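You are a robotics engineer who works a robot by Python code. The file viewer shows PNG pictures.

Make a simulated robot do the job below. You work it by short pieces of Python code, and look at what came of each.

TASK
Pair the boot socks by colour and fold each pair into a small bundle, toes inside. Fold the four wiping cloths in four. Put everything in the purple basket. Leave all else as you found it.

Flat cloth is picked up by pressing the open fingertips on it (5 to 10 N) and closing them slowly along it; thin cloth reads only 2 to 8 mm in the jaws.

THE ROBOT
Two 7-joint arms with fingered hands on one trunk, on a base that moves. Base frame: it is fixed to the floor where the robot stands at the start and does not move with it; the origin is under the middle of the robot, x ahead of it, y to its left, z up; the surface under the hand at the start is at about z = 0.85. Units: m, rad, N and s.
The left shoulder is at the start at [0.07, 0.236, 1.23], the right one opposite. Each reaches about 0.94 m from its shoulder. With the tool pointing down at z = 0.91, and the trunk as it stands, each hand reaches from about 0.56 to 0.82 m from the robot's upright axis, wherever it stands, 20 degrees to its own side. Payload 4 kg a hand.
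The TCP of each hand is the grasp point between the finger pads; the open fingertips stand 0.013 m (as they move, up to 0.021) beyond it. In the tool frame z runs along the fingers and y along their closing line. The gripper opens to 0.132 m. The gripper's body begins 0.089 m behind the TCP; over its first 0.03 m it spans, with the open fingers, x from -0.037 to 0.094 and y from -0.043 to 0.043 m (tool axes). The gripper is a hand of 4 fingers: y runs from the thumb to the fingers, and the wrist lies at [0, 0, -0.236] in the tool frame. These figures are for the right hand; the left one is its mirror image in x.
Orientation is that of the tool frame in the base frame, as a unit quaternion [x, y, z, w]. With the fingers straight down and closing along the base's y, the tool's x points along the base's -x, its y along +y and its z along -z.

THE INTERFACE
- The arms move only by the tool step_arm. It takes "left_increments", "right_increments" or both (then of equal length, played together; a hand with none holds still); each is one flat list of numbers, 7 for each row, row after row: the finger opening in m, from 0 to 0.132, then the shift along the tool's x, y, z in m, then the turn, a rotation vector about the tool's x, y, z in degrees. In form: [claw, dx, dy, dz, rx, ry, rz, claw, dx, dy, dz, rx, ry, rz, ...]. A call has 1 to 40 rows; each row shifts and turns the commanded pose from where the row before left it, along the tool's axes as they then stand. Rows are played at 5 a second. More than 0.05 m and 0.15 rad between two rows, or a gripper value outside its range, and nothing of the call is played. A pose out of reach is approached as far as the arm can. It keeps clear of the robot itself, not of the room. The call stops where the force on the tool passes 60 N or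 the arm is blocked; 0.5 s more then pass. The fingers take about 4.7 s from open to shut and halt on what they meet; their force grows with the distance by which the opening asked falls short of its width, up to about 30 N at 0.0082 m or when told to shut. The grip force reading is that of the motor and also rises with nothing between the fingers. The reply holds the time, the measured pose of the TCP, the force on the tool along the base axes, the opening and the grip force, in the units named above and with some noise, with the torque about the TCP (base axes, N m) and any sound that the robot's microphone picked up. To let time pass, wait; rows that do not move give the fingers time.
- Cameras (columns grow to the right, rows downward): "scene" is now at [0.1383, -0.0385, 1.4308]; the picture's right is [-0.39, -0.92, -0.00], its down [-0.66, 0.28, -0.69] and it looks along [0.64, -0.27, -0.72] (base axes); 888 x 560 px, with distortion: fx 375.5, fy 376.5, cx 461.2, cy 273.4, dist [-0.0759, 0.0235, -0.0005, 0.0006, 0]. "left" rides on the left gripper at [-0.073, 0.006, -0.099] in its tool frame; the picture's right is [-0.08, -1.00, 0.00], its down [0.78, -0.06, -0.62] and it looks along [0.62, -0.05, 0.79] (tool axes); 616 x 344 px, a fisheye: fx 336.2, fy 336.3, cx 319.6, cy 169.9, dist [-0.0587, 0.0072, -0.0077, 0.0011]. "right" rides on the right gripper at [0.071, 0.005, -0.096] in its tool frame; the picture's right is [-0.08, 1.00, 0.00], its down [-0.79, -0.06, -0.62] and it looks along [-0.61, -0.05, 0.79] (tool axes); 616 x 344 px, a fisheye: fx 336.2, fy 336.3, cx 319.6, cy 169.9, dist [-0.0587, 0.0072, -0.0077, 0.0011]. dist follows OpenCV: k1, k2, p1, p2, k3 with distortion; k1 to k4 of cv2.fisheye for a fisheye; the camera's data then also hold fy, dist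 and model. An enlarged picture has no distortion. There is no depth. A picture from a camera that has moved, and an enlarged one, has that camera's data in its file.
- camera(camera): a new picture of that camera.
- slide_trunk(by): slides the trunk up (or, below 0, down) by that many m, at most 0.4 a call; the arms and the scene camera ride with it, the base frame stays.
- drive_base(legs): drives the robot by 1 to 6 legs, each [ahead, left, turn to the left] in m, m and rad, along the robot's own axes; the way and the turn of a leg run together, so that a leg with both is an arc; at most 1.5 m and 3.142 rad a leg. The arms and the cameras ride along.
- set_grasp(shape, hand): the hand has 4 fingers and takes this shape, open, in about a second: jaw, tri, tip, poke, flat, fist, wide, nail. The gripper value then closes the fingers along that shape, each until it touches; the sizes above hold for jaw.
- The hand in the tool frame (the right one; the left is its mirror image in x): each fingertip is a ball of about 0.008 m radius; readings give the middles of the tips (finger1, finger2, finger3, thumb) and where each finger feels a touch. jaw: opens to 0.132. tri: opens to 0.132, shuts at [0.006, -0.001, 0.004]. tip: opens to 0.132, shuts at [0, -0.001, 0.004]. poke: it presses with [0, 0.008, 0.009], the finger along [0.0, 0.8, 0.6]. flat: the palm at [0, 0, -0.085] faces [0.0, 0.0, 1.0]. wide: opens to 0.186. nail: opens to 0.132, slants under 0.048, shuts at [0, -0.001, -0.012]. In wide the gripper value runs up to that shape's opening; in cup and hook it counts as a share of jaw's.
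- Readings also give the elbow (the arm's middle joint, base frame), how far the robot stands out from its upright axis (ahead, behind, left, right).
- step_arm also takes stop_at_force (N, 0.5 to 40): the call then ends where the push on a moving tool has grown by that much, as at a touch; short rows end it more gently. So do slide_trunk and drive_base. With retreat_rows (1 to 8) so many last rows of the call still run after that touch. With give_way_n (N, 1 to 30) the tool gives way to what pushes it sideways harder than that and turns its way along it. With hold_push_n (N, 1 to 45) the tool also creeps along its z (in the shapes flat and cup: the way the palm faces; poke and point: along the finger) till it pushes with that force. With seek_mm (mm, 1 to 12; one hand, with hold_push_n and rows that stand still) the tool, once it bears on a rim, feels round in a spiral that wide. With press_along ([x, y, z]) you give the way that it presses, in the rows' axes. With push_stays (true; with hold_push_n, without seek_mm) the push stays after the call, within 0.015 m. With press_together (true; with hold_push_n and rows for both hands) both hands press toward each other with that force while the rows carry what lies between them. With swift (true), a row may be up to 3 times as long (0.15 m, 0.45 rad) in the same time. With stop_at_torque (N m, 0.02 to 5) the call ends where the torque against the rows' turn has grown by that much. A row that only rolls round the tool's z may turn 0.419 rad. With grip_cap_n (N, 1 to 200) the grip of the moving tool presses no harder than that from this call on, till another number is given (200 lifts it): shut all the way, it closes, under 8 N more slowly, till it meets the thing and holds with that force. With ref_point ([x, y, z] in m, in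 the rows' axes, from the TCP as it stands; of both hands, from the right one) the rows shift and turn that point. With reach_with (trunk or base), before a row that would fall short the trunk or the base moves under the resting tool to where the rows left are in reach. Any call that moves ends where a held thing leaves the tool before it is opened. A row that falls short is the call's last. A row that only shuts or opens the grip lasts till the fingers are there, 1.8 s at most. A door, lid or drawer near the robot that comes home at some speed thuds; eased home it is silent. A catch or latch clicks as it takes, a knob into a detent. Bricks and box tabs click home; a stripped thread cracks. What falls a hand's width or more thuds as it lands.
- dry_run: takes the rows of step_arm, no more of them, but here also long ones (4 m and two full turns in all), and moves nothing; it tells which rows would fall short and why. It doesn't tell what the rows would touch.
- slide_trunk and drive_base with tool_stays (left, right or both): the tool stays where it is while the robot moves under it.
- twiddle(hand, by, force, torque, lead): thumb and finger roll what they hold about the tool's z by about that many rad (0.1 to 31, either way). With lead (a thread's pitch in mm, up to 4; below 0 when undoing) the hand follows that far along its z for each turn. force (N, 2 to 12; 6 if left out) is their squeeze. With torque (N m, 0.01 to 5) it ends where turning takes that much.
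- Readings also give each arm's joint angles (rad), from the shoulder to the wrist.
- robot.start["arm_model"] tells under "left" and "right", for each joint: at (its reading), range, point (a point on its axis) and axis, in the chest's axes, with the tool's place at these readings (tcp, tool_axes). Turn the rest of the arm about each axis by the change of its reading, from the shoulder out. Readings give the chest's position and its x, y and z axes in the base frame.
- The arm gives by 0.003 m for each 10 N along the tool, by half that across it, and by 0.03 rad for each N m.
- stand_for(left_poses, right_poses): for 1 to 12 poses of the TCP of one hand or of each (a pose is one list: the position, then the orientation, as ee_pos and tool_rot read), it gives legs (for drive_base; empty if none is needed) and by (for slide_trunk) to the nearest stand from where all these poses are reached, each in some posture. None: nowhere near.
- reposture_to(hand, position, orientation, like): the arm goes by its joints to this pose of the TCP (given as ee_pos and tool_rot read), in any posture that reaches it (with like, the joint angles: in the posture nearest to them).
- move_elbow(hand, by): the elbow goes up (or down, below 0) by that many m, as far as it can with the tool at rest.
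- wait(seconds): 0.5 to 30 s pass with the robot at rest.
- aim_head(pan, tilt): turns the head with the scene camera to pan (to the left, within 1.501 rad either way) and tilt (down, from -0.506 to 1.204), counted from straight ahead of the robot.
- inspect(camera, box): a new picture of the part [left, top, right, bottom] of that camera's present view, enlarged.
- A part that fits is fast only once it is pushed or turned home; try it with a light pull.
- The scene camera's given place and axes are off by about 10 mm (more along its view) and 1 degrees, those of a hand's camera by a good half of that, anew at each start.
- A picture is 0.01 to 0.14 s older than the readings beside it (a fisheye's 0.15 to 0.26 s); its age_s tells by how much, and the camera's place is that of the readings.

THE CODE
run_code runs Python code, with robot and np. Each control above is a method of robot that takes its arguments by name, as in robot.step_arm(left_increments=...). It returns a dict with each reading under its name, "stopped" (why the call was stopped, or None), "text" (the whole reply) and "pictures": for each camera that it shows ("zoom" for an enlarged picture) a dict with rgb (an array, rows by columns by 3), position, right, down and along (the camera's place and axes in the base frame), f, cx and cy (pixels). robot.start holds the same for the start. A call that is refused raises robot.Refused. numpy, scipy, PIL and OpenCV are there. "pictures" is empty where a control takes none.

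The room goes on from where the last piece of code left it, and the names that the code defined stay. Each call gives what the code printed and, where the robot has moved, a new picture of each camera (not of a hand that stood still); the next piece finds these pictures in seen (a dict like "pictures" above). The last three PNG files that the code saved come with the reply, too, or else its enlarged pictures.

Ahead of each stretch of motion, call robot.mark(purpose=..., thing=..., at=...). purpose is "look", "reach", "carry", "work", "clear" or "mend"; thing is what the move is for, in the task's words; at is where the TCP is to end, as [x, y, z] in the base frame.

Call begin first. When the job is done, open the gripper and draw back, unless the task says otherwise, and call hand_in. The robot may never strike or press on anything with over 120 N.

Request:
begin()

```text
The code runs in /workdir/runs/start0.
t: 0.0
left_ee_pos: [0.4775, -0.0847, 1.0328]
left_tool_rot: [0.0, 1.0, -0.004, -0.002]
left_wrist_force: [0.0, 0.0, 0.0]
left_torque: [0.0, 0.0, 0.0]
left_finger_gap: 0.1317
left_grip_force: 0.0
left_shape: jaw
left_fingertips: [[-0.0221, 0.0738, 0.0044], [0.0004, 0.0745, 0.0053], [0.0233, 0.074, 0.0059], [0.0004, -0.0766, 0.0039]]
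left_joint angles: [2.276, -0.094, -2.08, 1.62, -0.935, 0.672, -1.388]
left_elbow: [0.341, 0.1761, 1.4411]
right_ee_pos: [0.4535, -0.4951, 0.9857]
right_tool_rot: [0.002, 1.0, -0.001, 0.003]
right_wrist_force: [0.0, 0.0, 0.0]
right_torque: [0.0, 0.0, 0.0]
right_finger_gap: 0.132
right_grip_force: 0.0
right_shape: jaw
right_fingertips: [[0.0235, 0.0743, 0.0049], [0.0003, 0.0744, 0.0049], [-0.0232, 0.0735, 0.005], [0.0005, -0.0747, 0.0037]]
right_joint angles: [-0.443, 2.066, 0.265, 1.826, -1.227, 0.365, 0.501]
right_elbow: [0.171, -0.537, 1.372]
trunk travel left (down, up): [-0.709, 0.231]
robot x, y, heading: [0.0001, -0.0008, -0.002]
stands out: [0.58, 0.29, 0.3, 0.62]
chest position: [0.004, -0.0028, 1.2296]
chest axes: [[1.0, 0.0, -0.0032], [0.0, 1.0, 0.0022], [0.0032, -0.0022, 1.0]]
head pan, tilt: [-0.4, 0.803]
at 0 s; pictures: scene, right, left
```

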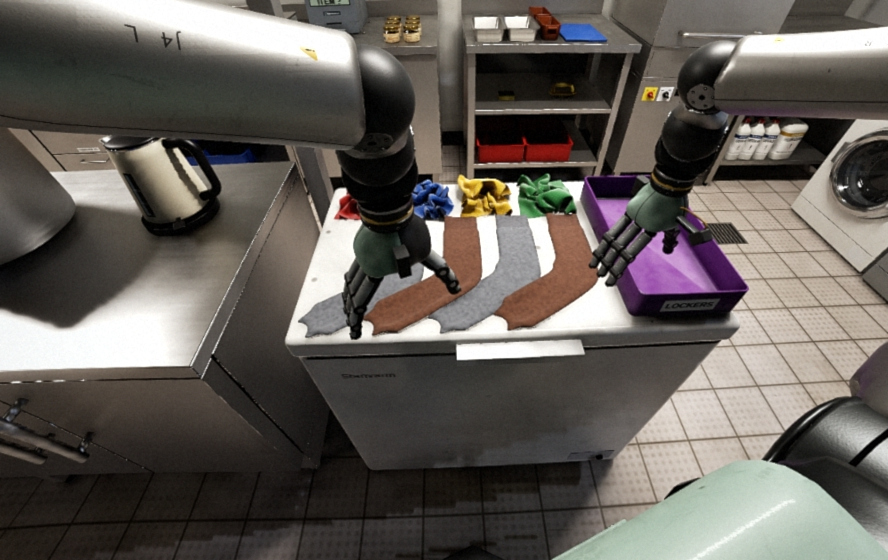

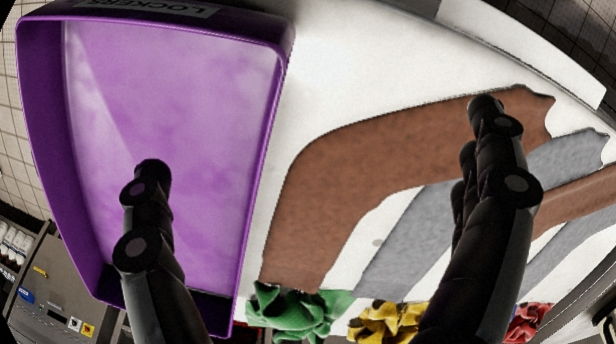

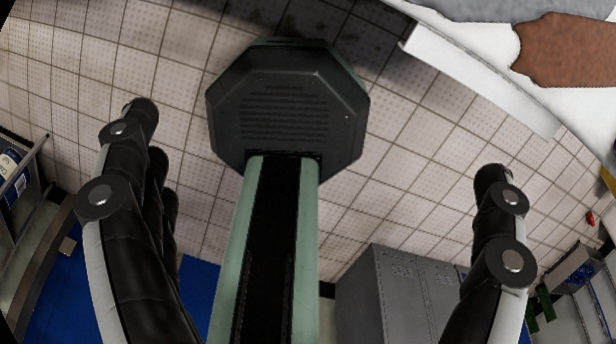

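```python
import numpy as np, cv2, json
from PIL import Image
print(robot.start.keys())
for k,v in robot.start['pictures'].items():
    print(k,{a:(b if a!='rgb' else b.shape) for a,b in v.items()})
print(robot.start['arm_model'])
r=robot.inspect(camera='scene',box=[270,150,530,360])
print(r['text'])
Image.fromarray(r['pictures']['zoom']['rgb']).save('z1.png')
r=robot.inspect(camera='scene',box=[480,150,760,360])
Image.fromarray(r['pictures']['zoom']['rgb']).save('z2.png')
print({a:(b if a!='rgb' else b.shape) for a,b in r['pictures']['zoom'].items()})
r=robot.inspect(camera='scene',box=[400,160,600,240])
Image.fromarray(r['pictures']['zoom']['rgb']).save('z3.png')
```

```text
dict_keys(['stopped', 'text', 't', 'left_ee_pos', 'left_tool_rot', 'left_wrist_force', 'left_torque', 'left_finger_gap', 'left_grip_force', 'left_shape', 'left_fingertips', 'left_joint angles', 'left_elbow', 'right_ee_pos', 'right_tool_rot', 'right_wrist_force', 'right_torque', 'right_finger_gap', 'right_grip_force', 'right_shape', 'right_fingertips', 'right_joint angles', 'right_elbow', 'trunk travel left (down, up)', 'robot x, y, heading', 'stands out', 'chest position', 'chest axes', 'head pan, tilt', 'pictures', 'arm_model'])
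scene {'position': array([ 0.1383, -0.0385,  1.4308]), 'right': array([-3.895e-01, -9.210e-01, -8.000e-04]), 'down': array([-0.6649,  0.2817, -0.6918]), 'along': array([ 0.6374, -0.2689, -0.7221]), 'f': 375.5, 'cx': 461.2, 'cy': 273.4, 'fy': 376.5, 'dist': array([-0.0759,  0.0235, -0.0005,  0.0006,  0.    ]), 'model': 'radial', 'age_s': 0.028, 'rgb': (560, 888, 3)}
right {'position': array([ 0.3812, -0.4887,  1.0813]), 'right': array([ 8.160e-02,  9.966e-01, -4.000e-04]), 'down': array([ 0.78  , -0.0636,  0.6225]), 'along': array([ 0.6205, -0.0511, -0.7826]), 'f': 336.2, 'cx': 319.6, 'cy': 169.9, 'fy': 336.3, 'dist': array([-0.0587,  0.0072, -0.0077,  0.0011]), 'model': 'fisheye', 'age_s': 0.188, 'rgb': (344, 616, 3)}
left {'position': array([ 0.5509, -0.0786,  1.1318]), 'right': array([ 0.0776, -0.997 ,  0.0079]), 'down': array([-0.7827, -0.056 ,  0.6199]), 'along': array([-0.6176, -0.0544, -0.7847]), 'f': 336.2, 'cx': 319.6, 'cy': 169.9, 'fy': 336.3, 'dist': array([-0.0587,  0.0072, -0.0077,  0.0011]), 'model': 'fisheye', 'age_s': 0.229, 'rgb': (344, 616, 3)}
{'left': {'at': [2.27573, -0.09442, -2.08113, 1.61879, -0.93515, 0.67282, -1.38823], 'range': [[-1.15192, 2.96706], [-0.40143, 2.56563], [-2.56563, 2.56563], [0.03491, 2.51327], [-1.46608, 1.46608], [-2.00713, 2.00713], [-3.00197, 3.00197]], 'point': [[0.0661, 0.1649, 0.0001], [0.0661, 0.2382, 0.0], [0.1449, 0.2285, 0.0675], [0.3368, 0.1786, 0.2117], [0.4222, -0.0677, 0.1044], [0.4704, -0.0774, 0.0432], [0.4705, -0.078, -0.0118]], 'axis': [[0.0, -1.0, 0.0022], [-0.6503, 0.0016, 0.7596], [-0.7563, 0.0928, -0.6476], [0.6024, 0.4849, -0.634], [-0.7676, 0.1344, -0.6266], [0.1818, 0.9833, -0.0118], [-0.0023, 0.0124, 0.9999]], 'slides': [False, False, False, False, False, False, False], 'tcp': [0.4709, -0.0803, -0.1931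], 'tool_axes': [[-1.0, 0.0003, -0.0023], [0.0003, 0.9999, -0.0124], [0.0023, -0.0124, -0.9999]]}, 'right': {'at': [-0.44296, 2.0656, 0.26494, 1.82509, -1.22732, 0.3646, 0.50073], 'range': [[-1.15192, 2.96706], [-0.40143, 2.56563], [-2.56563, 2.56563], [0.03491, 2.51327], [-1.46608, 1.46608], [-2.00713, 2.00713], [-3.00197, 3.00197]], 'point': [[0.0661, -0.1596, 0.0008], [0.0661, -0.2329, 0.001], [0.0872, -0.3245, 0.046], [0.1669, -0.5343, 0.1445], [0.4298, -0.4645, 0.0707], [0.4441, -0.4895, -0.0023], [0.4448, -0.4898, -0.0573]], 'axis': [[0.0, -1.0, 0.0022], [-0.9048, 0.0009, 0.4258], [0.2022, -0.8791, 0.4316], [0.1247, 0.4602, 0.879], [0.4401, -0.8197, 0.3667], [0.8793, 0.4761, 0.009], [0.0131, -0.0053, -0.9999]], 'slides': [False, False, False, False, False, False, False], 'tcp': [0.4472, -0.4907, -0.2387], 'tool_axes': [[-0.9999, 0.0046, -0.0131], [0.0047, 1.0, -0.0052], [0.0131, -0.0053, -0.9999]]}}
2.62 times; it has an f, cx and cy of its own
{'position': array([ 0.1383, -0.0385,  1.4308]), 'right': array([-3.895e-01, -9.210e-01, -8.000e-04]), 'down': array([-0.6649,  0.2817, -0.6918]), 'along': array([ 0.6374, -0.2689, -0.7221]), 'f': 963.5, 'cx': 18.7, 'cy': 330.1, 'age_s': 0.028, 'rgb': (562, 888, 3)}
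at 0 s; pictures: z1.png, z2.png, z3.png
```

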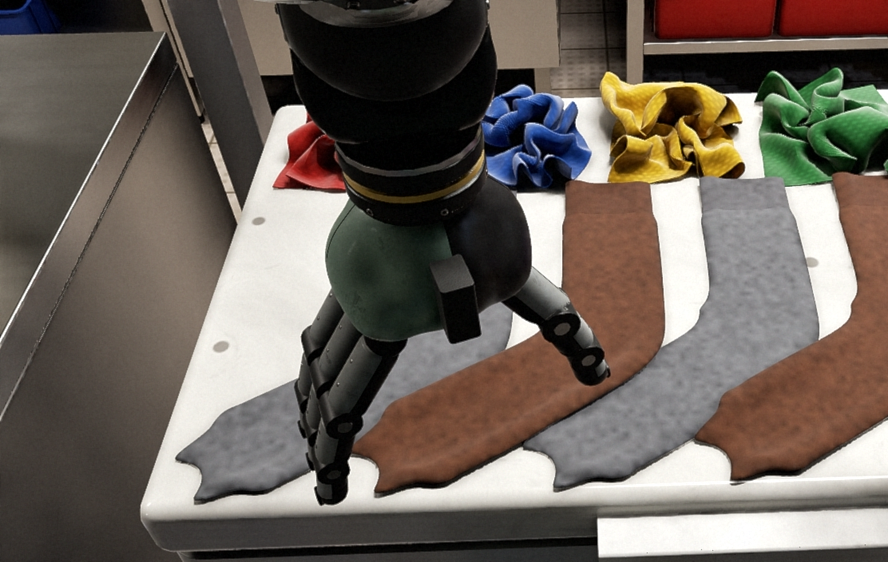

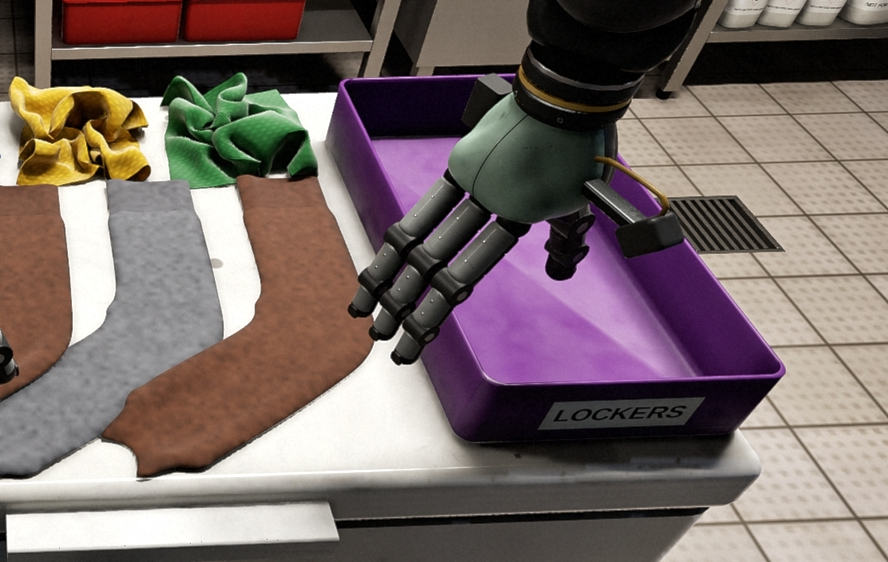

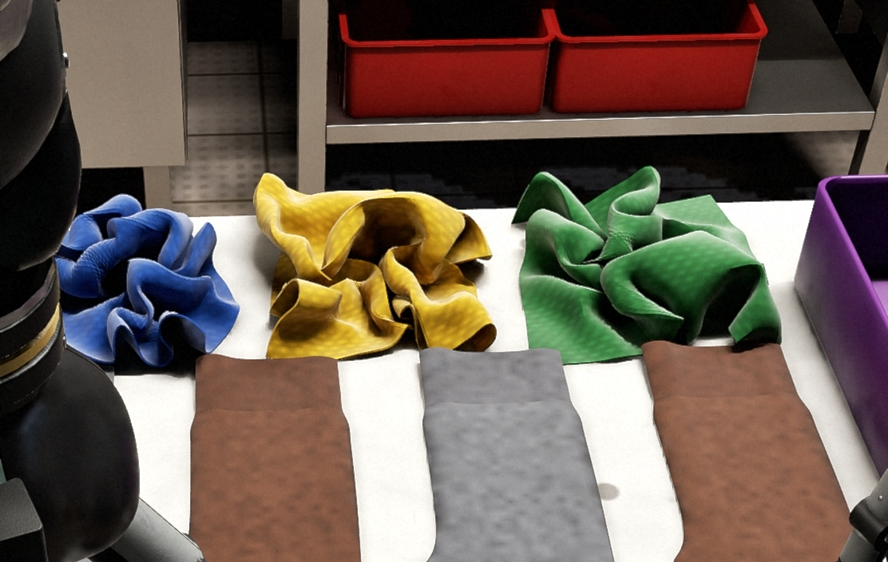

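```python
import time
from scipy.spatial.transform import Rotation as Rot
def proj(p,P):
    P=np.asarray(P,float).reshape(-1,3)-np.array(p['position'])
    x=P@np.array(p['right']);y=P@np.array(p['down']);z=P@np.array(p['along'])
    fy=p.get('fy',p['f']); m=p.get('model')
    if m=='fisheye':
        r=np.hypot(x,y);th=np.arctan2(r,z);k=p['dist']
        td=th*(1+k[0]*th**2+k[1]*th**4+k[2]*th**6+k[3]*th**8)
        s=td/np.maximum(r,1e-9);a=x*s;b=y*s
        bad=th>1.35
    else:
        a=x/z;b=y/z;bad=z<=0
        if m=='radial':
            k1,k2,p1,p2,k3=p['dist'];r2=a*a+b*b
            f=1+k1*r2+k2*r2**2+k3*r2**3
            a,b=a*f+2*p1*a*b+p2*(r2+2*a*a),b*f+p1*(r2+2*b*b)+2*p2*a*b
    uv=np.stack([p['f']*a+p['cx'],fy*b+p['cy']],1);uv[bad]=-1e4
    return uv
def ray(p,u,v):
    m=p.get('model');fy=p.get('fy',p['f'])
    K=np.array([[p['f'],0,p['cx']],[0,fy,p['cy']],[0,0,1.]])
    pt=np.array([[[u,v]]],float)
    if m=='fisheye': a,b=cv2.fisheye.undistortPoints(pt,K,np.array(p['dist'],float))[0,0]
    elif m=='radial': a,b=cv2.undistortPoints(pt,K,np.array(p['dist'],float))[0,0]
    else: a=(u-p['cx'])/p['f'];b=(v-p['cy'])/fy
    d=a*np.array(p['right'])+b*np.array(p['down'])+np.array(p['along'])
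    return d/np.linalg.norm(d)
def hit(p,u,v,z=0.85):
    d=ray(p,u,v);o=np.array(p['position']);return o+d*(z-o[2])/d[2]
def tri(obs):
    A=np.zeros((3,3));b=np.zeros(3)
    for p,u,v in obs:
        d=ray(p,u,v);M=np.eye(3)-np.outer(d,d);A+=M;b+=M@np.array(p['position'])
    X=np.linalg.solve(A,b)
    return X,[float(np.linalg.norm(np.cross(X-np.array(p['position']),ray(p,u,v)))) for p,u,v in obs]
def top(p,xr,yr,z=0.85,s=1000,grid=0.05,name=None):
    xs=np.arange(xr[1],xr[0],-1/s);ys=np.arange(yr[1],yr[0],-1/s)
    X,Y=np.meshgrid(xs,ys,indexing='ij')
    uv=proj(p,np.stack([X.ravel(),Y.ravel(),np.full(X.size,z)],1)).astype(np.float32)
    im=cv2.remap(p['rgb'],uv[:,0].reshape(X.shape),uv[:,1].reshape(X.shape),cv2.INTER_CUBIC).copy()
    if grid:
        ov=im.copy()
        for x in np.arange(np.ceil(xr[0]/grid)*grid,xr[1],grid):
            r=int(round((xr[1]-x)*s));cv2.line(ov,(0,r),(im.shape[1],r),(0,255,255),1)
        for y in np.arange(np.ceil(yr[0]/grid)*grid,yr[1],grid):
            c=int(round((yr[1]-y)*s));cv2.line(ov,(c,0),(c,im.shape[0]),(0,255,255),1)
        im=cv2.addWeighted(ov,0.35,im,0.65,0)
        for x in np.arange(np.ceil(xr[0]/grid)*grid,xr[1],grid):
            r=int(round((xr[1]-x)*s));cv2.putText(im,'%.2f'%x,(2,r-2),0,0.4,(255,0,0),1)
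        for y in np.arange(np.ceil(yr[0]/grid)*grid,yr[1],grid):
            c=int(round((yr[1]-y)*s));cv2.putText(im,'%.2f'%y,(c-15,12),0,0.4,(255,0,0),1)
    if name: Image.fromarray(im).save(name)
    return im
S0=robot.start['pictures']
top(S0['scene'],(0.1,1.1),(-0.95,0.25),name='t1.png')
top(S0['right'],(0.1,1.1),(-0.95,0.25),name='t2.png')
top(S0['left'],(0.1,1.1),(-0.95,0.25),name='t3.png')
```

```text
at 0 s; pictures: t1.png, t2.png, t3.png
```

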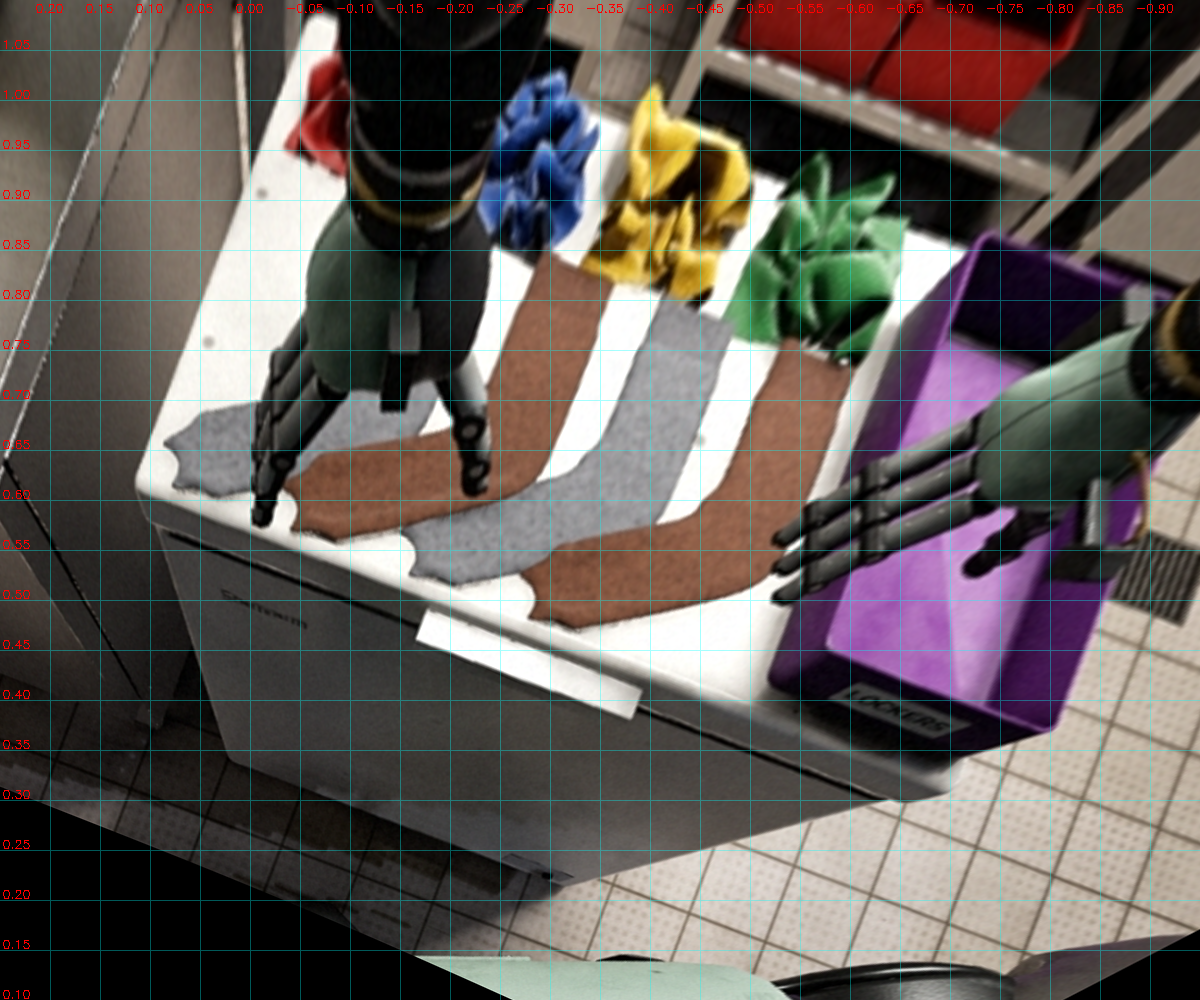

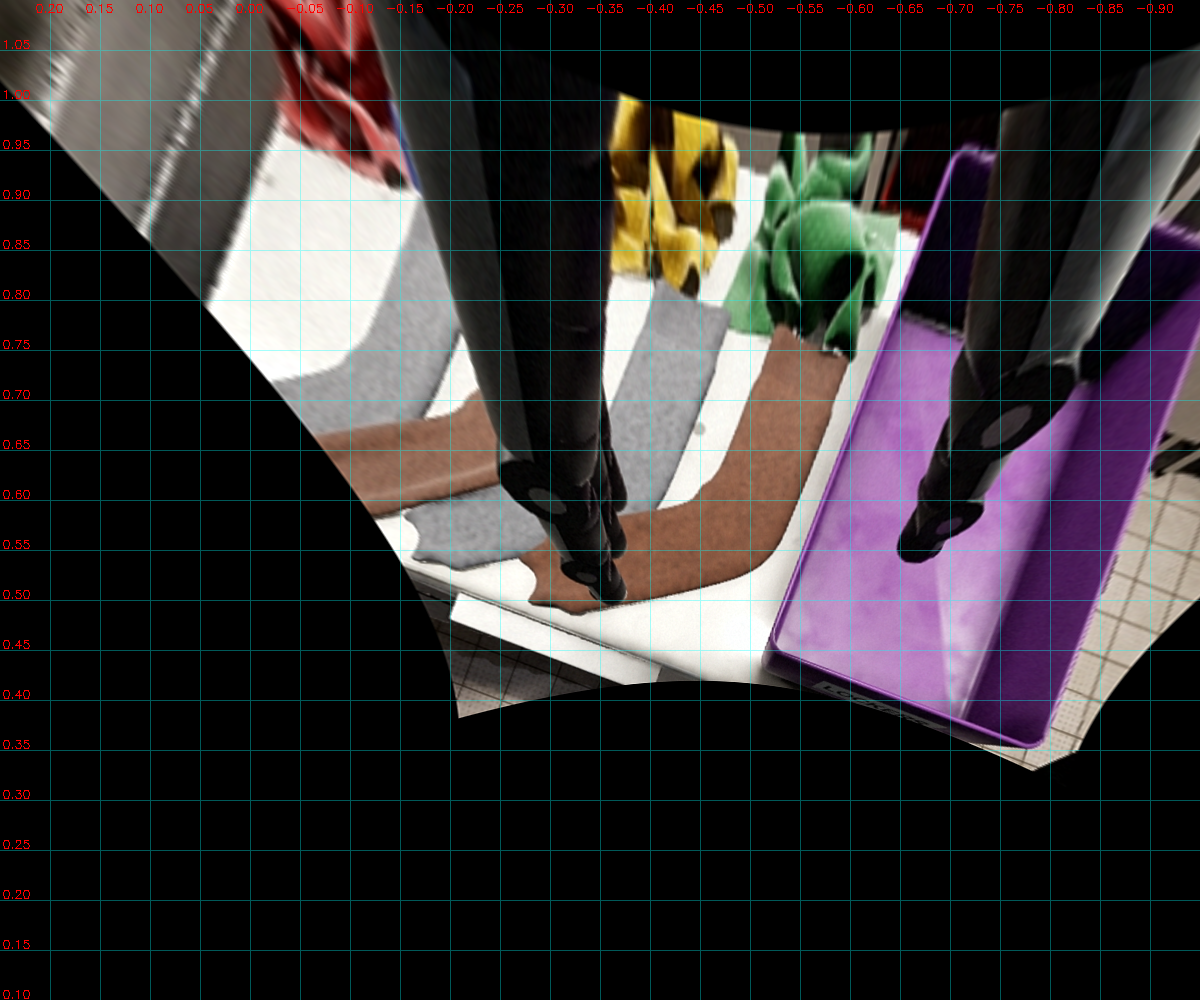

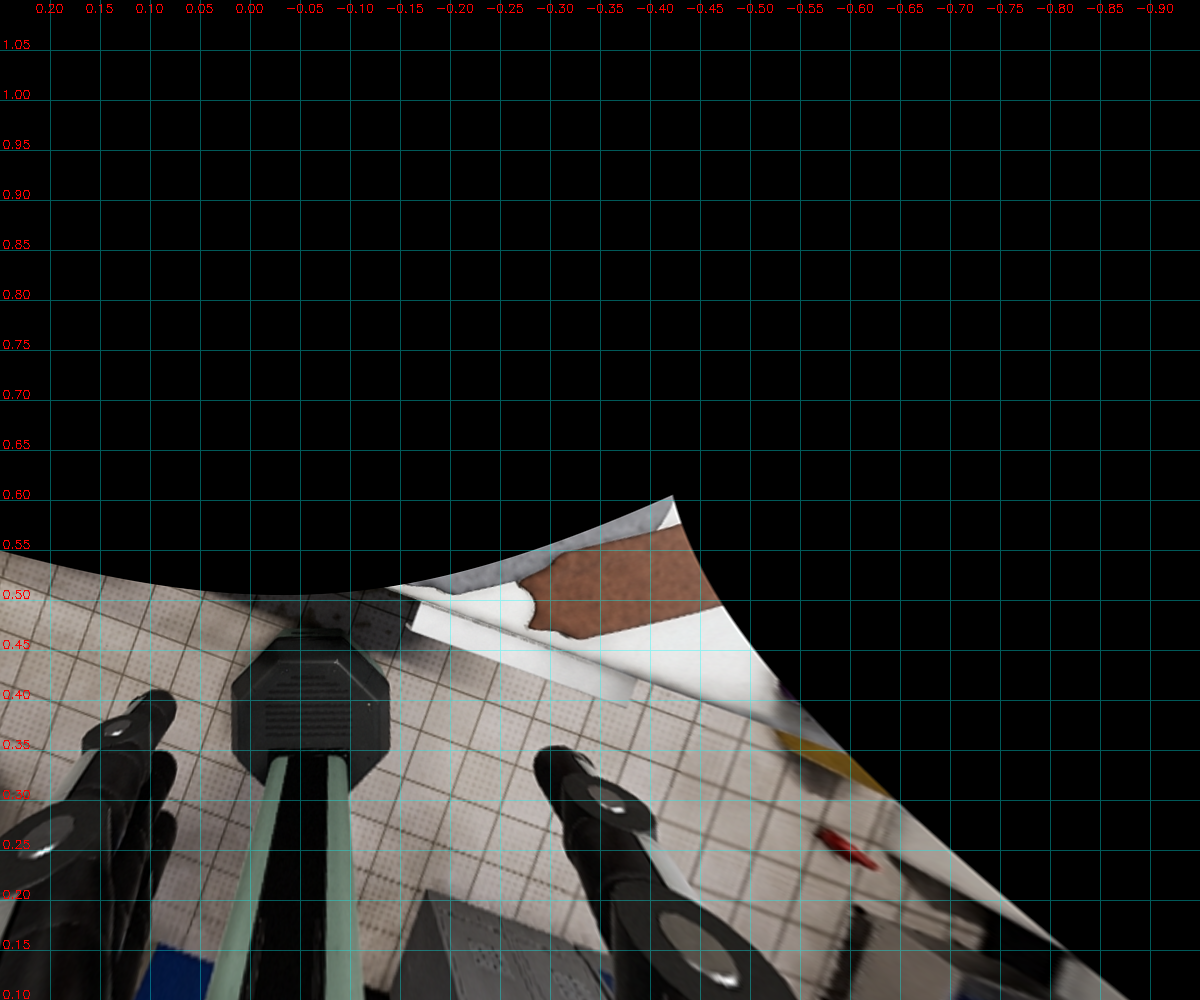

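```python
TH=-0.35
EU=np.array([np.cos(TH),np.sin(TH),0]);EV=np.array([-np.sin(TH),np.cos(TH),0]);EZ=np.array([0,0,1.])
RT=np.stack([EU,EV,EZ],1)
def W(u,v,z): return RT@np.array([u,v,z],float)
def T(p): return RT.T@np.asarray(p,float)
def topT(p,ur=(0.48,1.1),vr=(-0.62,0.36),z=0.85,s=1200,grid=0.05,name=None,pts=None):
    us=np.arange(ur[1],ur[0],-1/s);vs=np.arange(vr[1],vr[0],-1/s)
    U,V=np.meshgrid(us,vs,indexing='ij')
    P=np.stack([U.ravel(),V.ravel(),np.full(U.size,z)],1)@RT.T
    uv=proj(p,P).astype(np.float32)
    im=cv2.remap(p['rgb'],uv[:,0].reshape(U.shape),uv[:,1].reshape(U.shape),cv2.INTER_CUBIC).copy()
    if grid:
        ov=im.copy()
        for x in np.arange(np.ceil(ur[0]/grid)*grid,ur[1],grid):
            r=int(round((ur[1]-x)*s));cv2.line(ov,(0,r),(im.shape[1],r),(0,255,255),1)
        for y in np.arange(np.ceil(vr[0]/grid)*grid,vr[1],grid):
            c=int(round((vr[1]-y)*s));cv2.line(ov,(c,0),(c,im.shape[0]),(0,255,255),1)
        im=cv2.addWeighted(ov,0.35,im,0.65,0)
        for x in np.arange(np.ceil(ur[0]/grid)*grid,ur[1],grid):
            r=int(round((ur[1]-x)*s));cv2.putText(im,'%.2f'%x,(2,r-2),0,0.42,(255,0,0),1)
        for y in np.arange(np.ceil(vr[0]/grid)*grid,vr[1],grid):
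            c=int(round((vr[1]-y)*s));cv2.putText(im,'%.2f'%y,(c-18,12),0,0.42,(255,0,0),1)
    for q in (pts or []):
        cv2.circle(im,(int((vr[1]-q[1])*s),int((ur[1]-q[0])*s)),4,(255,0,255),-1)
    if name: Image.fromarray(im).save(name)
    return im
topT(S0['scene'],name='t1.png');topT(S0['right'],name='t2.png')
# base outline from left camera
for uv in [(205,95),(215,152),(250,40),(330,42),(370,95),(362,152)]:
    print(uv,hit(S0['left'],*uv,z=0.25).round(3))
print('freezer foot',T(hit(S0['scene'],370,470,z=0)).round(3),T(hit(S0['scene'],612,460,z=0)).round(3))
AM=robot.start['arm_model']
def fk(h,q):
    m=AM[h];R=np.eye(3);t=np.zeros(3);pts=[];axs=[]
    for i in range(7):
        a=np.array(m['axis'][i]);a=a/np.linalg.norm(a);p=np.array(m['point'][i])
        pts.append(R@p+t);axs.append(R@a)
        Ri=Rot.from_rotvec(a*(q[i]-m['at'][i])).as_matrix()
        t=R@(p-Ri@p)+t;R=R@Ri
    return R@np.array(m['tcp'])+t,R@np.array(m['tool_axes']).T,np.array(pts),np.array(axs)
for h in ['left','right']:
    print(h,fk(h,[0,0,0,0,0,0,0])[2].round(3),fk(h,[0]*7)[3].round(2),fk(h,[0]*7)[1].round(2))
```

```text
(205, 95) [0.118 0.226 0.25 ]
(215, 152) [-0.092  0.213  0.25 ]
(250, 40) [0.292 0.084 0.25 ]
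(330, 42) [ 0.296 -0.134  0.25 ]
(370, 95) [ 0.145 -0.265  0.25 ]
(362, 152) [-0.06  -0.271  0.25 ]
freezer foot [0.559 0.318 0.   ] [ 0.545 -0.558  0.   ]
left [[ 0.066  0.165  0.   ]
 [ 0.066  0.238 -0.   ]
 [ 0.066  0.238 -0.104]
 [ 0.099  0.237 -0.347]
 [ 0.068  0.237 -0.628]
 [ 0.068  0.237 -0.706]
 [ 0.069  0.237 -0.761]] [[ 0. -1.  0.]
 [ 1. -0.  0.]
 [-0.  0.  1.]
 [-0. -1.  0.]
 [ 1. -0.  0.]
 [-0. -1.  0.]
 [-0.  0.  1.]] [[ 0.  1.  0.]
 [ 1. -0. -0.]
 [-0.  0. -1.]]
right [[ 0.066 -0.16   0.001]
 [ 0.066 -0.233  0.001]
 [ 0.066 -0.233 -0.103]
 [ 0.099 -0.234 -0.346]
 [ 0.068 -0.234 -0.626]
 [ 0.068 -0.234 -0.705]
 [ 0.068 -0.235 -0.76 ]] [[ 0. -1.  0.]
 [-1. -0. -0.]
 [ 0. -0. -1.]
 [ 0. -1.  0.]
 [-1. -0. -0.]
 [-0. -1.  0.]
 [ 0. -0. -1.]] [[ 0.  1.  0.]
 [ 1. -0. -0.]
 [-0.  0. -1.]]
at 0 s; pictures: t1.png, t2.png
```

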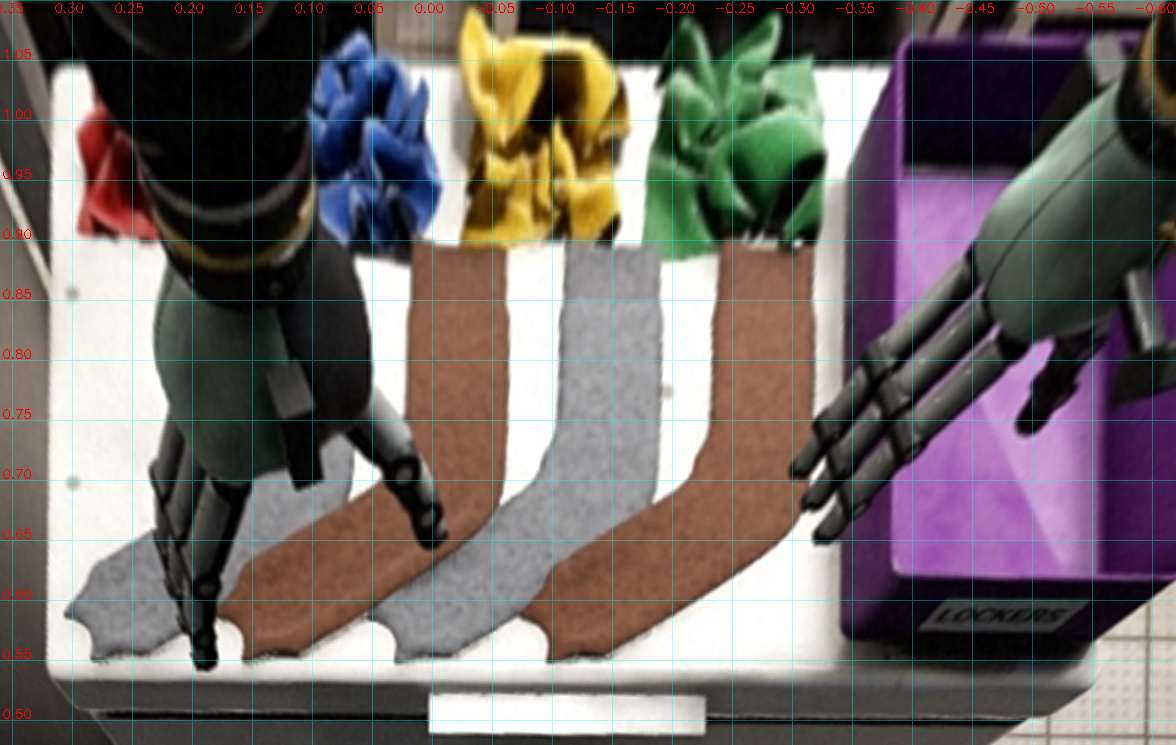

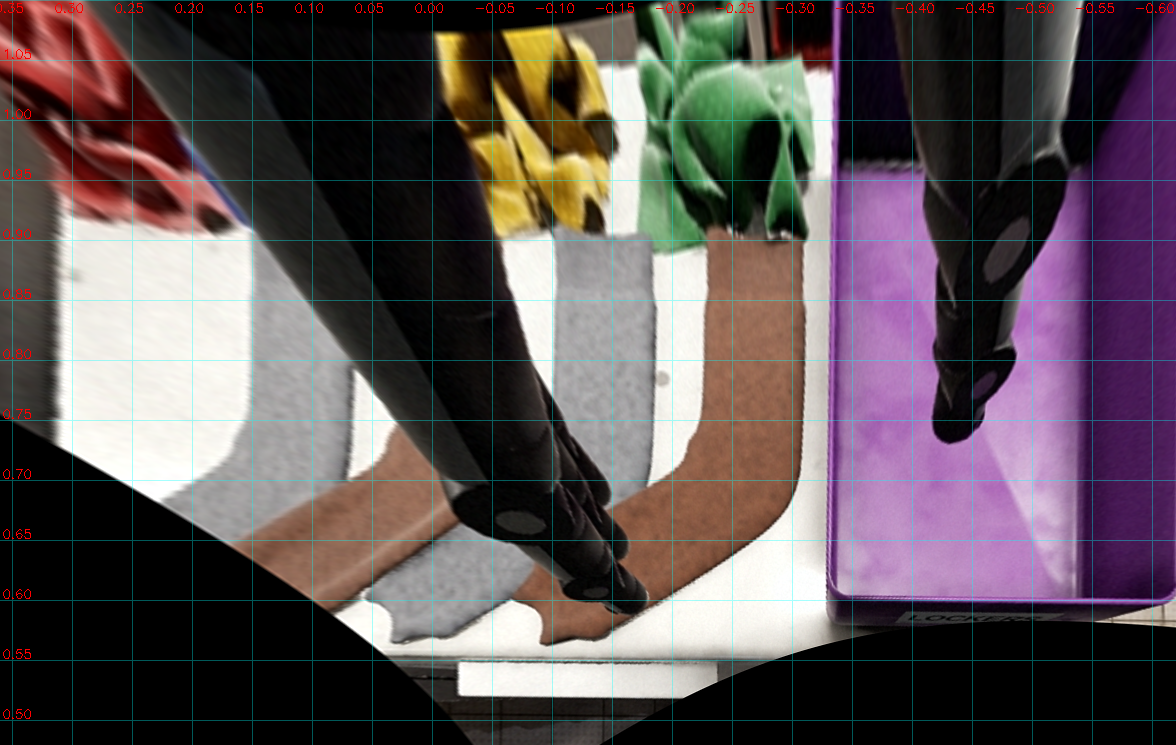

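```python
from scipy.optimize import least_squares
def ik(h,p,R,q0,w=0.002,marg=0.03):
    rg=np.array(AM[h]['range']);lo=rg[:,0]+marg;hi=rg[:,1]-marg
    q0=np.clip(q0,lo+1e-4,hi-1e-4)
    def f(q):
        a,B,_,_=fk(h,q)
        return np.r_[a-p,0.3*Rot.from_matrix(R.T@B).as_rotvec(),w*(q-q0)]
    def J(q):
        a,B,pts,ax=fk(h,q)
        return np.vstack([np.cross(ax,a-pts).T,0.3*(R.T@ax.T),w*np.eye(7)])
    s=least_squares(f,q0,jac=J,bounds=(lo,hi),max_nfev=40)
    return s.x,np.linalg.norm(s.fun[:6])
def Rdown(yaw):
    # tool y points along 'yaw' (deg, 0 = ahead, 90 = left), z down
    y=np.array([np.cos(np.radians(yaw)),np.sin(np.radians(yaw)),0]);z=np.array([0,0,-1.]);return np.stack([np.cross(y,z),y,z],1)
qR=np.array(robot.start['right_joint angles']);qL=np.array(robot.start['left_joint angles'])
t0=time.time()
for dz in [0.0,0.1,0.2]:
  print('trunk',dz)
  for h,q0,yaw in [('right',qR,90),('left',qL,90)]:
    print(h)
    for x in [0.75,0.68,0.6,0.5,0.4]:
        s=''
        for y in ([0.2,0.05,-0.1,-0.25,-0.4] if h=='right' else [0.4,0.25,0.1,-0.05,-0.2]):
            q,e=ik(h,np.array([x,y,0.865-1.23-dz]),Rdown(yaw),q0)
            el=fk(h,q)[2][3]
            s+=' | %s j7=%5.2f ez=%5.2f'%('ok' if e<0.003 else '%2d'%(e*1000),q[6],el[2])
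        print(x,s)
print(time.time()-t0)
```

```text
trunk 0.0
right
0.75  | 361 j7= 1.32 ez= 0.12 | 267 j7= 1.21 ez= 0.11 | 188 j7= 1.08 ez= 0.11 | 132 j7= 0.92 ez= 0.11 | 104 j7= 0.77 ez= 0.10
0.68  | 332 j7= 1.38 ez= 0.12 | 234 j7= 1.27 ez= 0.12 | 150 j7= 1.13 ez= 0.11 | 87 j7= 0.95 ez= 0.11 | 56 j7= 0.77 ez= 0.10
0.6  | 305 j7= 1.45 ez= 0.12 | 202 j7= 1.36 ez= 0.12 | 112 j7= 1.22 ez= 0.11 | 41 j7= 1.01 ez= 0.11 |  3 j7= 0.78 ez= 0.10
0.5  | 280 j7= 1.56 ez= 0.12 | 172 j7= 1.48 ez= 0.12 | 75 j7= 1.36 ez= 0.11 | ok j7= 1.16 ez= 0.12 | ok j7= 0.78 ez= 0.11
0.4  | 267 j7= 1.68 ez= 0.12 | 157 j7= 1.62 ez= 0.12 | 55 j7= 1.55 ez= 0.11 | ok j7= 1.31 ez= 0.13 | ok j7= 0.81 ez= 0.10
left
0.75  | 33 j7=-2.75 ez=-0.03 | 20 j7=-2.54 ez=-0.02 | 29 j7=-2.29 ez=-0.02 | 60 j7=-2.04 ez=-0.02 | 123 j7=-1.68 ez= 0.01
0.68  | ok j7=-2.61 ez= 0.03 | ok j7=-2.24 ez= 0.06 | ok j7=-2.00 ez= 0.05 | 16 j7=-1.97 ez=-0.00 | 89 j7=-1.85 ez= 0.01
0.6  | ok j7=-2.46 ez= 0.08 | ok j7=-2.07 ez= 0.11 | ok j7=-1.78 ez= 0.11 | ok j7=-1.64 ez= 0.07 | 54 j7=-2.01 ez=-0.01
0.5  | ok j7=-2.39 ez= 0.09 | ok j7=-1.94 ez= 0.13 | ok j7=-1.61 ez= 0.13 | ok j7=-1.45 ez= 0.11 | 19 j7=-1.87 ez=-0.02
0.4  | ok j7=-2.36 ez= 0.06 | ok j7=-1.82 ez= 0.13 | ok j7=-1.40 ez= 0.15 | ok j7=-1.21 ez= 0.13 | ok j7=-1.53 ez=-0.01
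trunk 0.1
right
0.75  | 400 j7= 1.30 ez= 0.11 | 308 j7= 1.21 ez= 0.11 | 232 j7= 1.10 ez= 0.11 | 177 j7= 0.99 ez= 0.10 | 152 j7= 0.90 ez= 0.10
0.68  | 372 j7= 1.35 ez= 0.11 | 276 j7= 1.26 ez= 0.11 | 195 j7= 1.15 ez= 0.11 | 136 j7= 1.02 ez= 0.10 | 107 j7= 0.91 ez= 0.10
0.6  | 345 j7= 1.40 ez= 0.11 | 245 j7= 1.32 ez= 0.11 | 159 j7= 1.20 ez= 0.11 | 93 j7= 1.06 ez= 0.10 | 59 j7= 0.93 ez= 0.10
0.5  | 322 j7= 1.48 ez= 0.11 | 217 j7= 1.40 ez= 0.11 | 125 j7= 1.29 ez= 0.11 | 51 j7= 1.14 ez= 0.10 | 10 j7= 0.97 ez= 0.10
0.4  | 309 j7= 1.57 ez= 0.11 | 202 j7= 1.50 ez= 0.11 | 105 j7= 1.39 ez= 0.11 | 25 j7= 1.24 ez= 0.10 | ok j7= 0.79 ez= 0.06
left
0.75  | 43 j7=-2.62 ez=-0.09 | 31 j7=-2.44 ez=-0.08 | 42 j7=-2.24 ez=-0.08 | 74 j7=-2.03 ez=-0.08 | 136 j7=-1.75 ez=-0.05
0.68  | ok j7=-2.59 ez=-0.05 | ok j7=-2.26 ez=-0.02 | ok j7=-2.11 ez=-0.04 | 30 j7=-1.99 ez=-0.07 | 101 j7=-1.94 ez=-0.05
0.6  | ok j7=-2.43 ez= 0.02 | ok j7=-2.09 ez= 0.03 | ok j7=-1.81 ez= 0.03 | ok j7=-1.70 ez=-0.01 | 58 j7=-2.97 ez=-0.16
0.5  | ok j7=-2.40 ez= 0.04 | ok j7=-1.99 ez= 0.06 | ok j7=-1.64 ez= 0.06 | ok j7=-1.49 ez= 0.03 | 26 j7=-2.10 ez=-0.11
0.4  | ok j7=-2.41 ez= 0.03 | ok j7=-1.90 ez= 0.05 | ok j7=-1.47 ez= 0.07 | ok j7=-1.27 ez= 0.05 |  5 j7=-1.74 ez=-0.11
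trunk 0.2
right
0.75  | 450 j7= 1.27 ez= 0.11 | 362 j7= 1.20 ez= 0.11 | 290 j7= 1.11 ez= 0.11 | 239 j7= 1.02 ez= 0.10 | 216 j7= 0.95 ez= 0.10
0.68  | 423 j7= 1.31 ez= 0.11 | 331 j7= 1.23 ez= 0.11 | 256 j7= 1.14 ez= 0.10 | 202 j7= 1.04 ez= 0.10 | 176 j7= 0.96 ez= 0.10
0.6  | 397 j7= 1.35 ez= 0.11 | 302 j7= 1.27 ez= 0.11 | 222 j7= 1.17 ez= 0.10 | 164 j7= 1.07 ez= 0.10 | 136 j7= 0.97 ez= 0.10
0.5  | 375 j7= 1.41 ez= 0.11 | 276 j7= 1.33 ez= 0.11 | 191 j7= 1.22 ez= 0.10 | 127 j7= 1.10 ez= 0.10 | 96 j7= 0.98 ez= 0.10
0.4  | 363 j7= 1.46 ez= 0.11 | 262 j7= 1.38 ez= 0.11 | 174 j7= 1.27 ez= 0.10 | 106 j7= 1.12 ez= 0.10 | 69 j7= 0.85 ez= 0.08
left
0.75  | 66 j7=-2.50 ez=-0.14 | 55 j7=-2.36 ez=-0.14 | 66 j7=-2.19 ez=-0.13 | 100 j7=-2.03 ez=-0.13 | 159 j7=-1.78 ez=-0.10
0.68  | 18 j7=-2.55 ez=-0.14 |  6 j7=-2.39 ez=-0.14 | 19 j7=-2.21 ez=-0.13 | 55 j7=-2.03 ez=-0.13 | 122 j7=-1.98 ez=-0.11
0.6  | ok j7=-2.42 ez=-0.06 | ok j7=-2.14 ez=-0.05 | ok j7=-1.91 ez=-0.06 |  9 j7=-1.92 ez=-0.11 | 72 j7=-2.97 ez=-0.17
0.5  | ok j7=-2.40 ez=-0.03 | ok j7=-2.04 ez=-0.02 | ok j7=-1.72 ez=-0.03 | ok j7=-1.56 ez=-0.05 | 30 j7=-2.97 ez=-0.22
0.4  | ok j7=-2.43 ez=-0.02 | ok j7=-1.99 ez=-0.02 | ok j7=-1.58 ez=-0.02 | ok j7=-1.37 ez=-0.03 |  5 j7=-2.97 ez=-0.27
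1.5288033485412598
at 0 s; pictures: none, as the robot has not moved
```

```python
ST=dict(robot.start)
def upd(r):
    global ST
    for k,v in r.items():
        if k!='pictures': ST[k]=v
    return r
def pose(h): return T(ST[h+'_ee_pos']),RT.T@Rot.from_quat(ST[h+'_tool_rot']).as_matrix()
def show(hs=('left','right')):
    print('t',ST['t'],'stopped',ST['stopped'])
    for h in hs:
        p,R=pose(h)
        print(h,'uvz',p.round(4),'y',R[:,1].round(2),'z',R[:,2].round(2),'gap',ST[h+'_finger_gap'],'grip',ST[h+'_grip_force'],'F',T(ST[h+'_wrist_force']).round(1),'q',np.round(ST[h+'_joint angles'],2))
print('kettle',T(hit(S0['scene'],180,222,z=0.9)).round(2),'table corner',T(hit(S0['scene'],200,375,z=0.9)).round(2))
robot.mark(purpose='reach',thing='boot socks',at=list(W(0.665,-0.11,1.03)))
r=upd(robot.drive_base(legs=[[0.182,-0.057,-0.348]]))
print(r['text'])
r=upd(robot.aim_head(pan=-0.08,tilt=0.92))
x,y,hd=ST['robot x, y, heading'];print(T([x,y,0]),hd)
show()
```

```text
kettle [0.85 0.64 0.9 ] table corner [0.45 0.42 0.9 ]
t: 2.3
left_ee_pos: [0.5898, -0.326, 1.0328]
left_tool_rot: [0.17, 0.985, -0.003, -0.003]
left_wrist_force: [-0.1, 0.2, -0.2]
left_torque: [-0.03, -0.02, 0.0]
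left_finger_gap: 0.1317
left_grip_force: 0.0
left_shape: jaw
left_fingertips: [[-0.0221, 0.0738, 0.0044], [0.0004, 0.0745, 0.0053], [0.0233, 0.074, 0.0059], [0.0004, -0.0766, 0.0039]]
left_joint angles: [2.276, -0.094, -2.082, 1.62, -0.935, 0.674, -1.389]
left_elbow: [0.549, -0.0349, 1.4411]
right_ee_pos: [0.4296, -0.7044, 0.9858]
right_tool_rot: [0.173, 0.985, 0.0, 0.003]
right_wrist_force: [-0.2, 0.3, -0.2]
right_torque: [-0.05, -0.04, 0.01]
right_finger_gap: 0.132
right_grip_force: 0.1
right_shape: jaw
right_fingertips: [[0.0235, 0.0743, 0.0049], [0.0003, 0.0744, 0.0049], [-0.0232, 0.0735, 0.005], [0.0005, -0.0747, 0.0037]]
right_joint angles: [-0.443, 2.066, 0.265, 1.826, -1.229, 0.367, 0.501]
right_elbow: [0.149, -0.65, 1.373]
trunk travel left (down, up): [-0.709, 0.231]
robot x, y, heading: [0.1682, -0.0874, -0.343]
stands out: [0.58, 0.29, 0.3, 0.62]
chest position: [0.1711, -0.0905, 1.2295]
chest axes: [[0.9421, -0.3353, -0.0034], [0.3353, 0.9421, 0.0023], [0.0025, -0.0033, 1.0]]
head pan, tilt: [-0.4, 0.803]
[ 0.18793747 -0.02433183  0.        ] -0.343
t 3.5 stopped None
left uvz [ 0.6658 -0.104   1.0329] y [-0.01  1.   -0.01] z [-0.   -0.01 -1.  ] gap 0.1317 grip 0.1 F [ 0.1 -0.1  0. ] q [ 2.28 -0.1  -2.08  1.62 -0.94  0.67 -1.39]
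right uvz [ 0.6449 -0.5145  0.9856] y [-0.  1.  0.] z [ 0.01  0.   -1.  ] gap 0.132 grip 0.1 F [-0.   0.4  0. ] q [-0.44  2.07  0.26  1.82 -1.23  0.37  0.5 ]
at 4 s; pictures: scene, right, left
```

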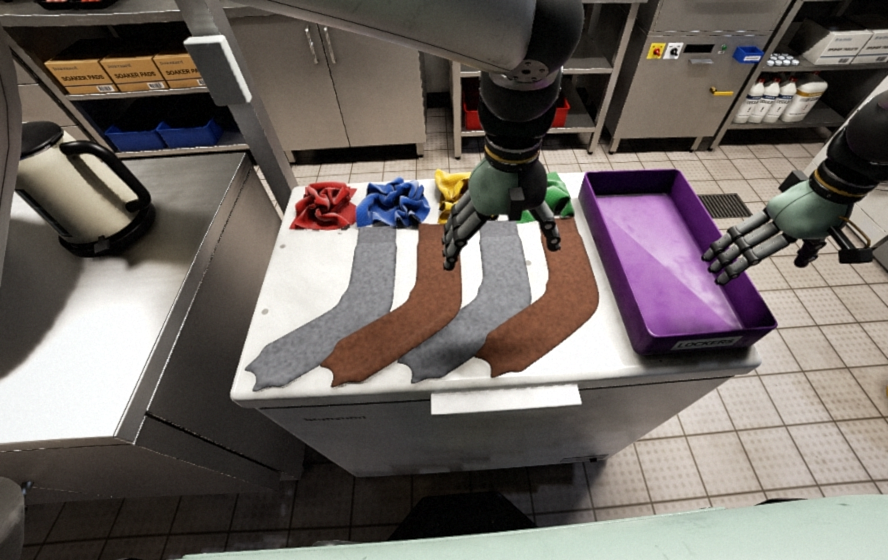

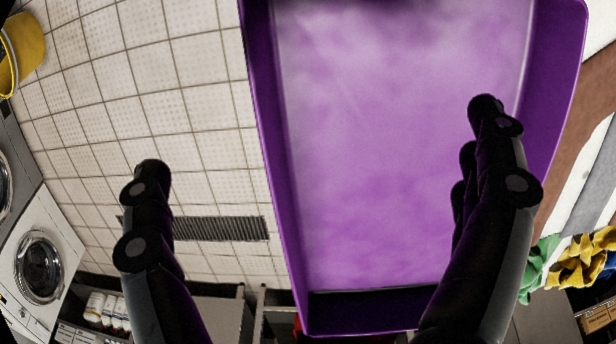

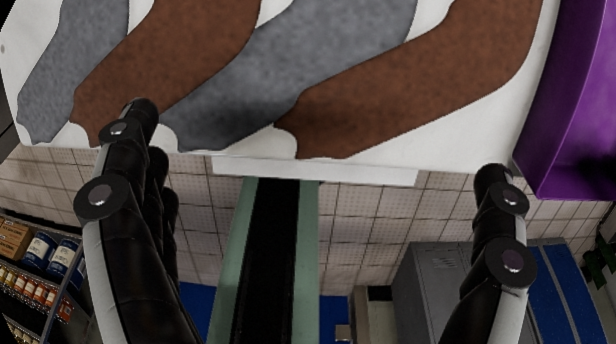

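```python
S1=dict(seen)
def zoom(cam,box,name=None):
    p=robot.inspect(camera=cam,box=[int(b) for b in box])['pictures']['zoom']
    if name: Image.fromarray(p['rgb']).save(name)
    return p
Z1=zoom('scene',[225,160,625,410])
topT(Z1,name='t1.png');topT(S1['left'],name='t2.png')
Z2=zoom('scene',[280,165,440,240],'z1.png')
```

```text
at 4 s; pictures: t1.png, t2.png, z1.png
```

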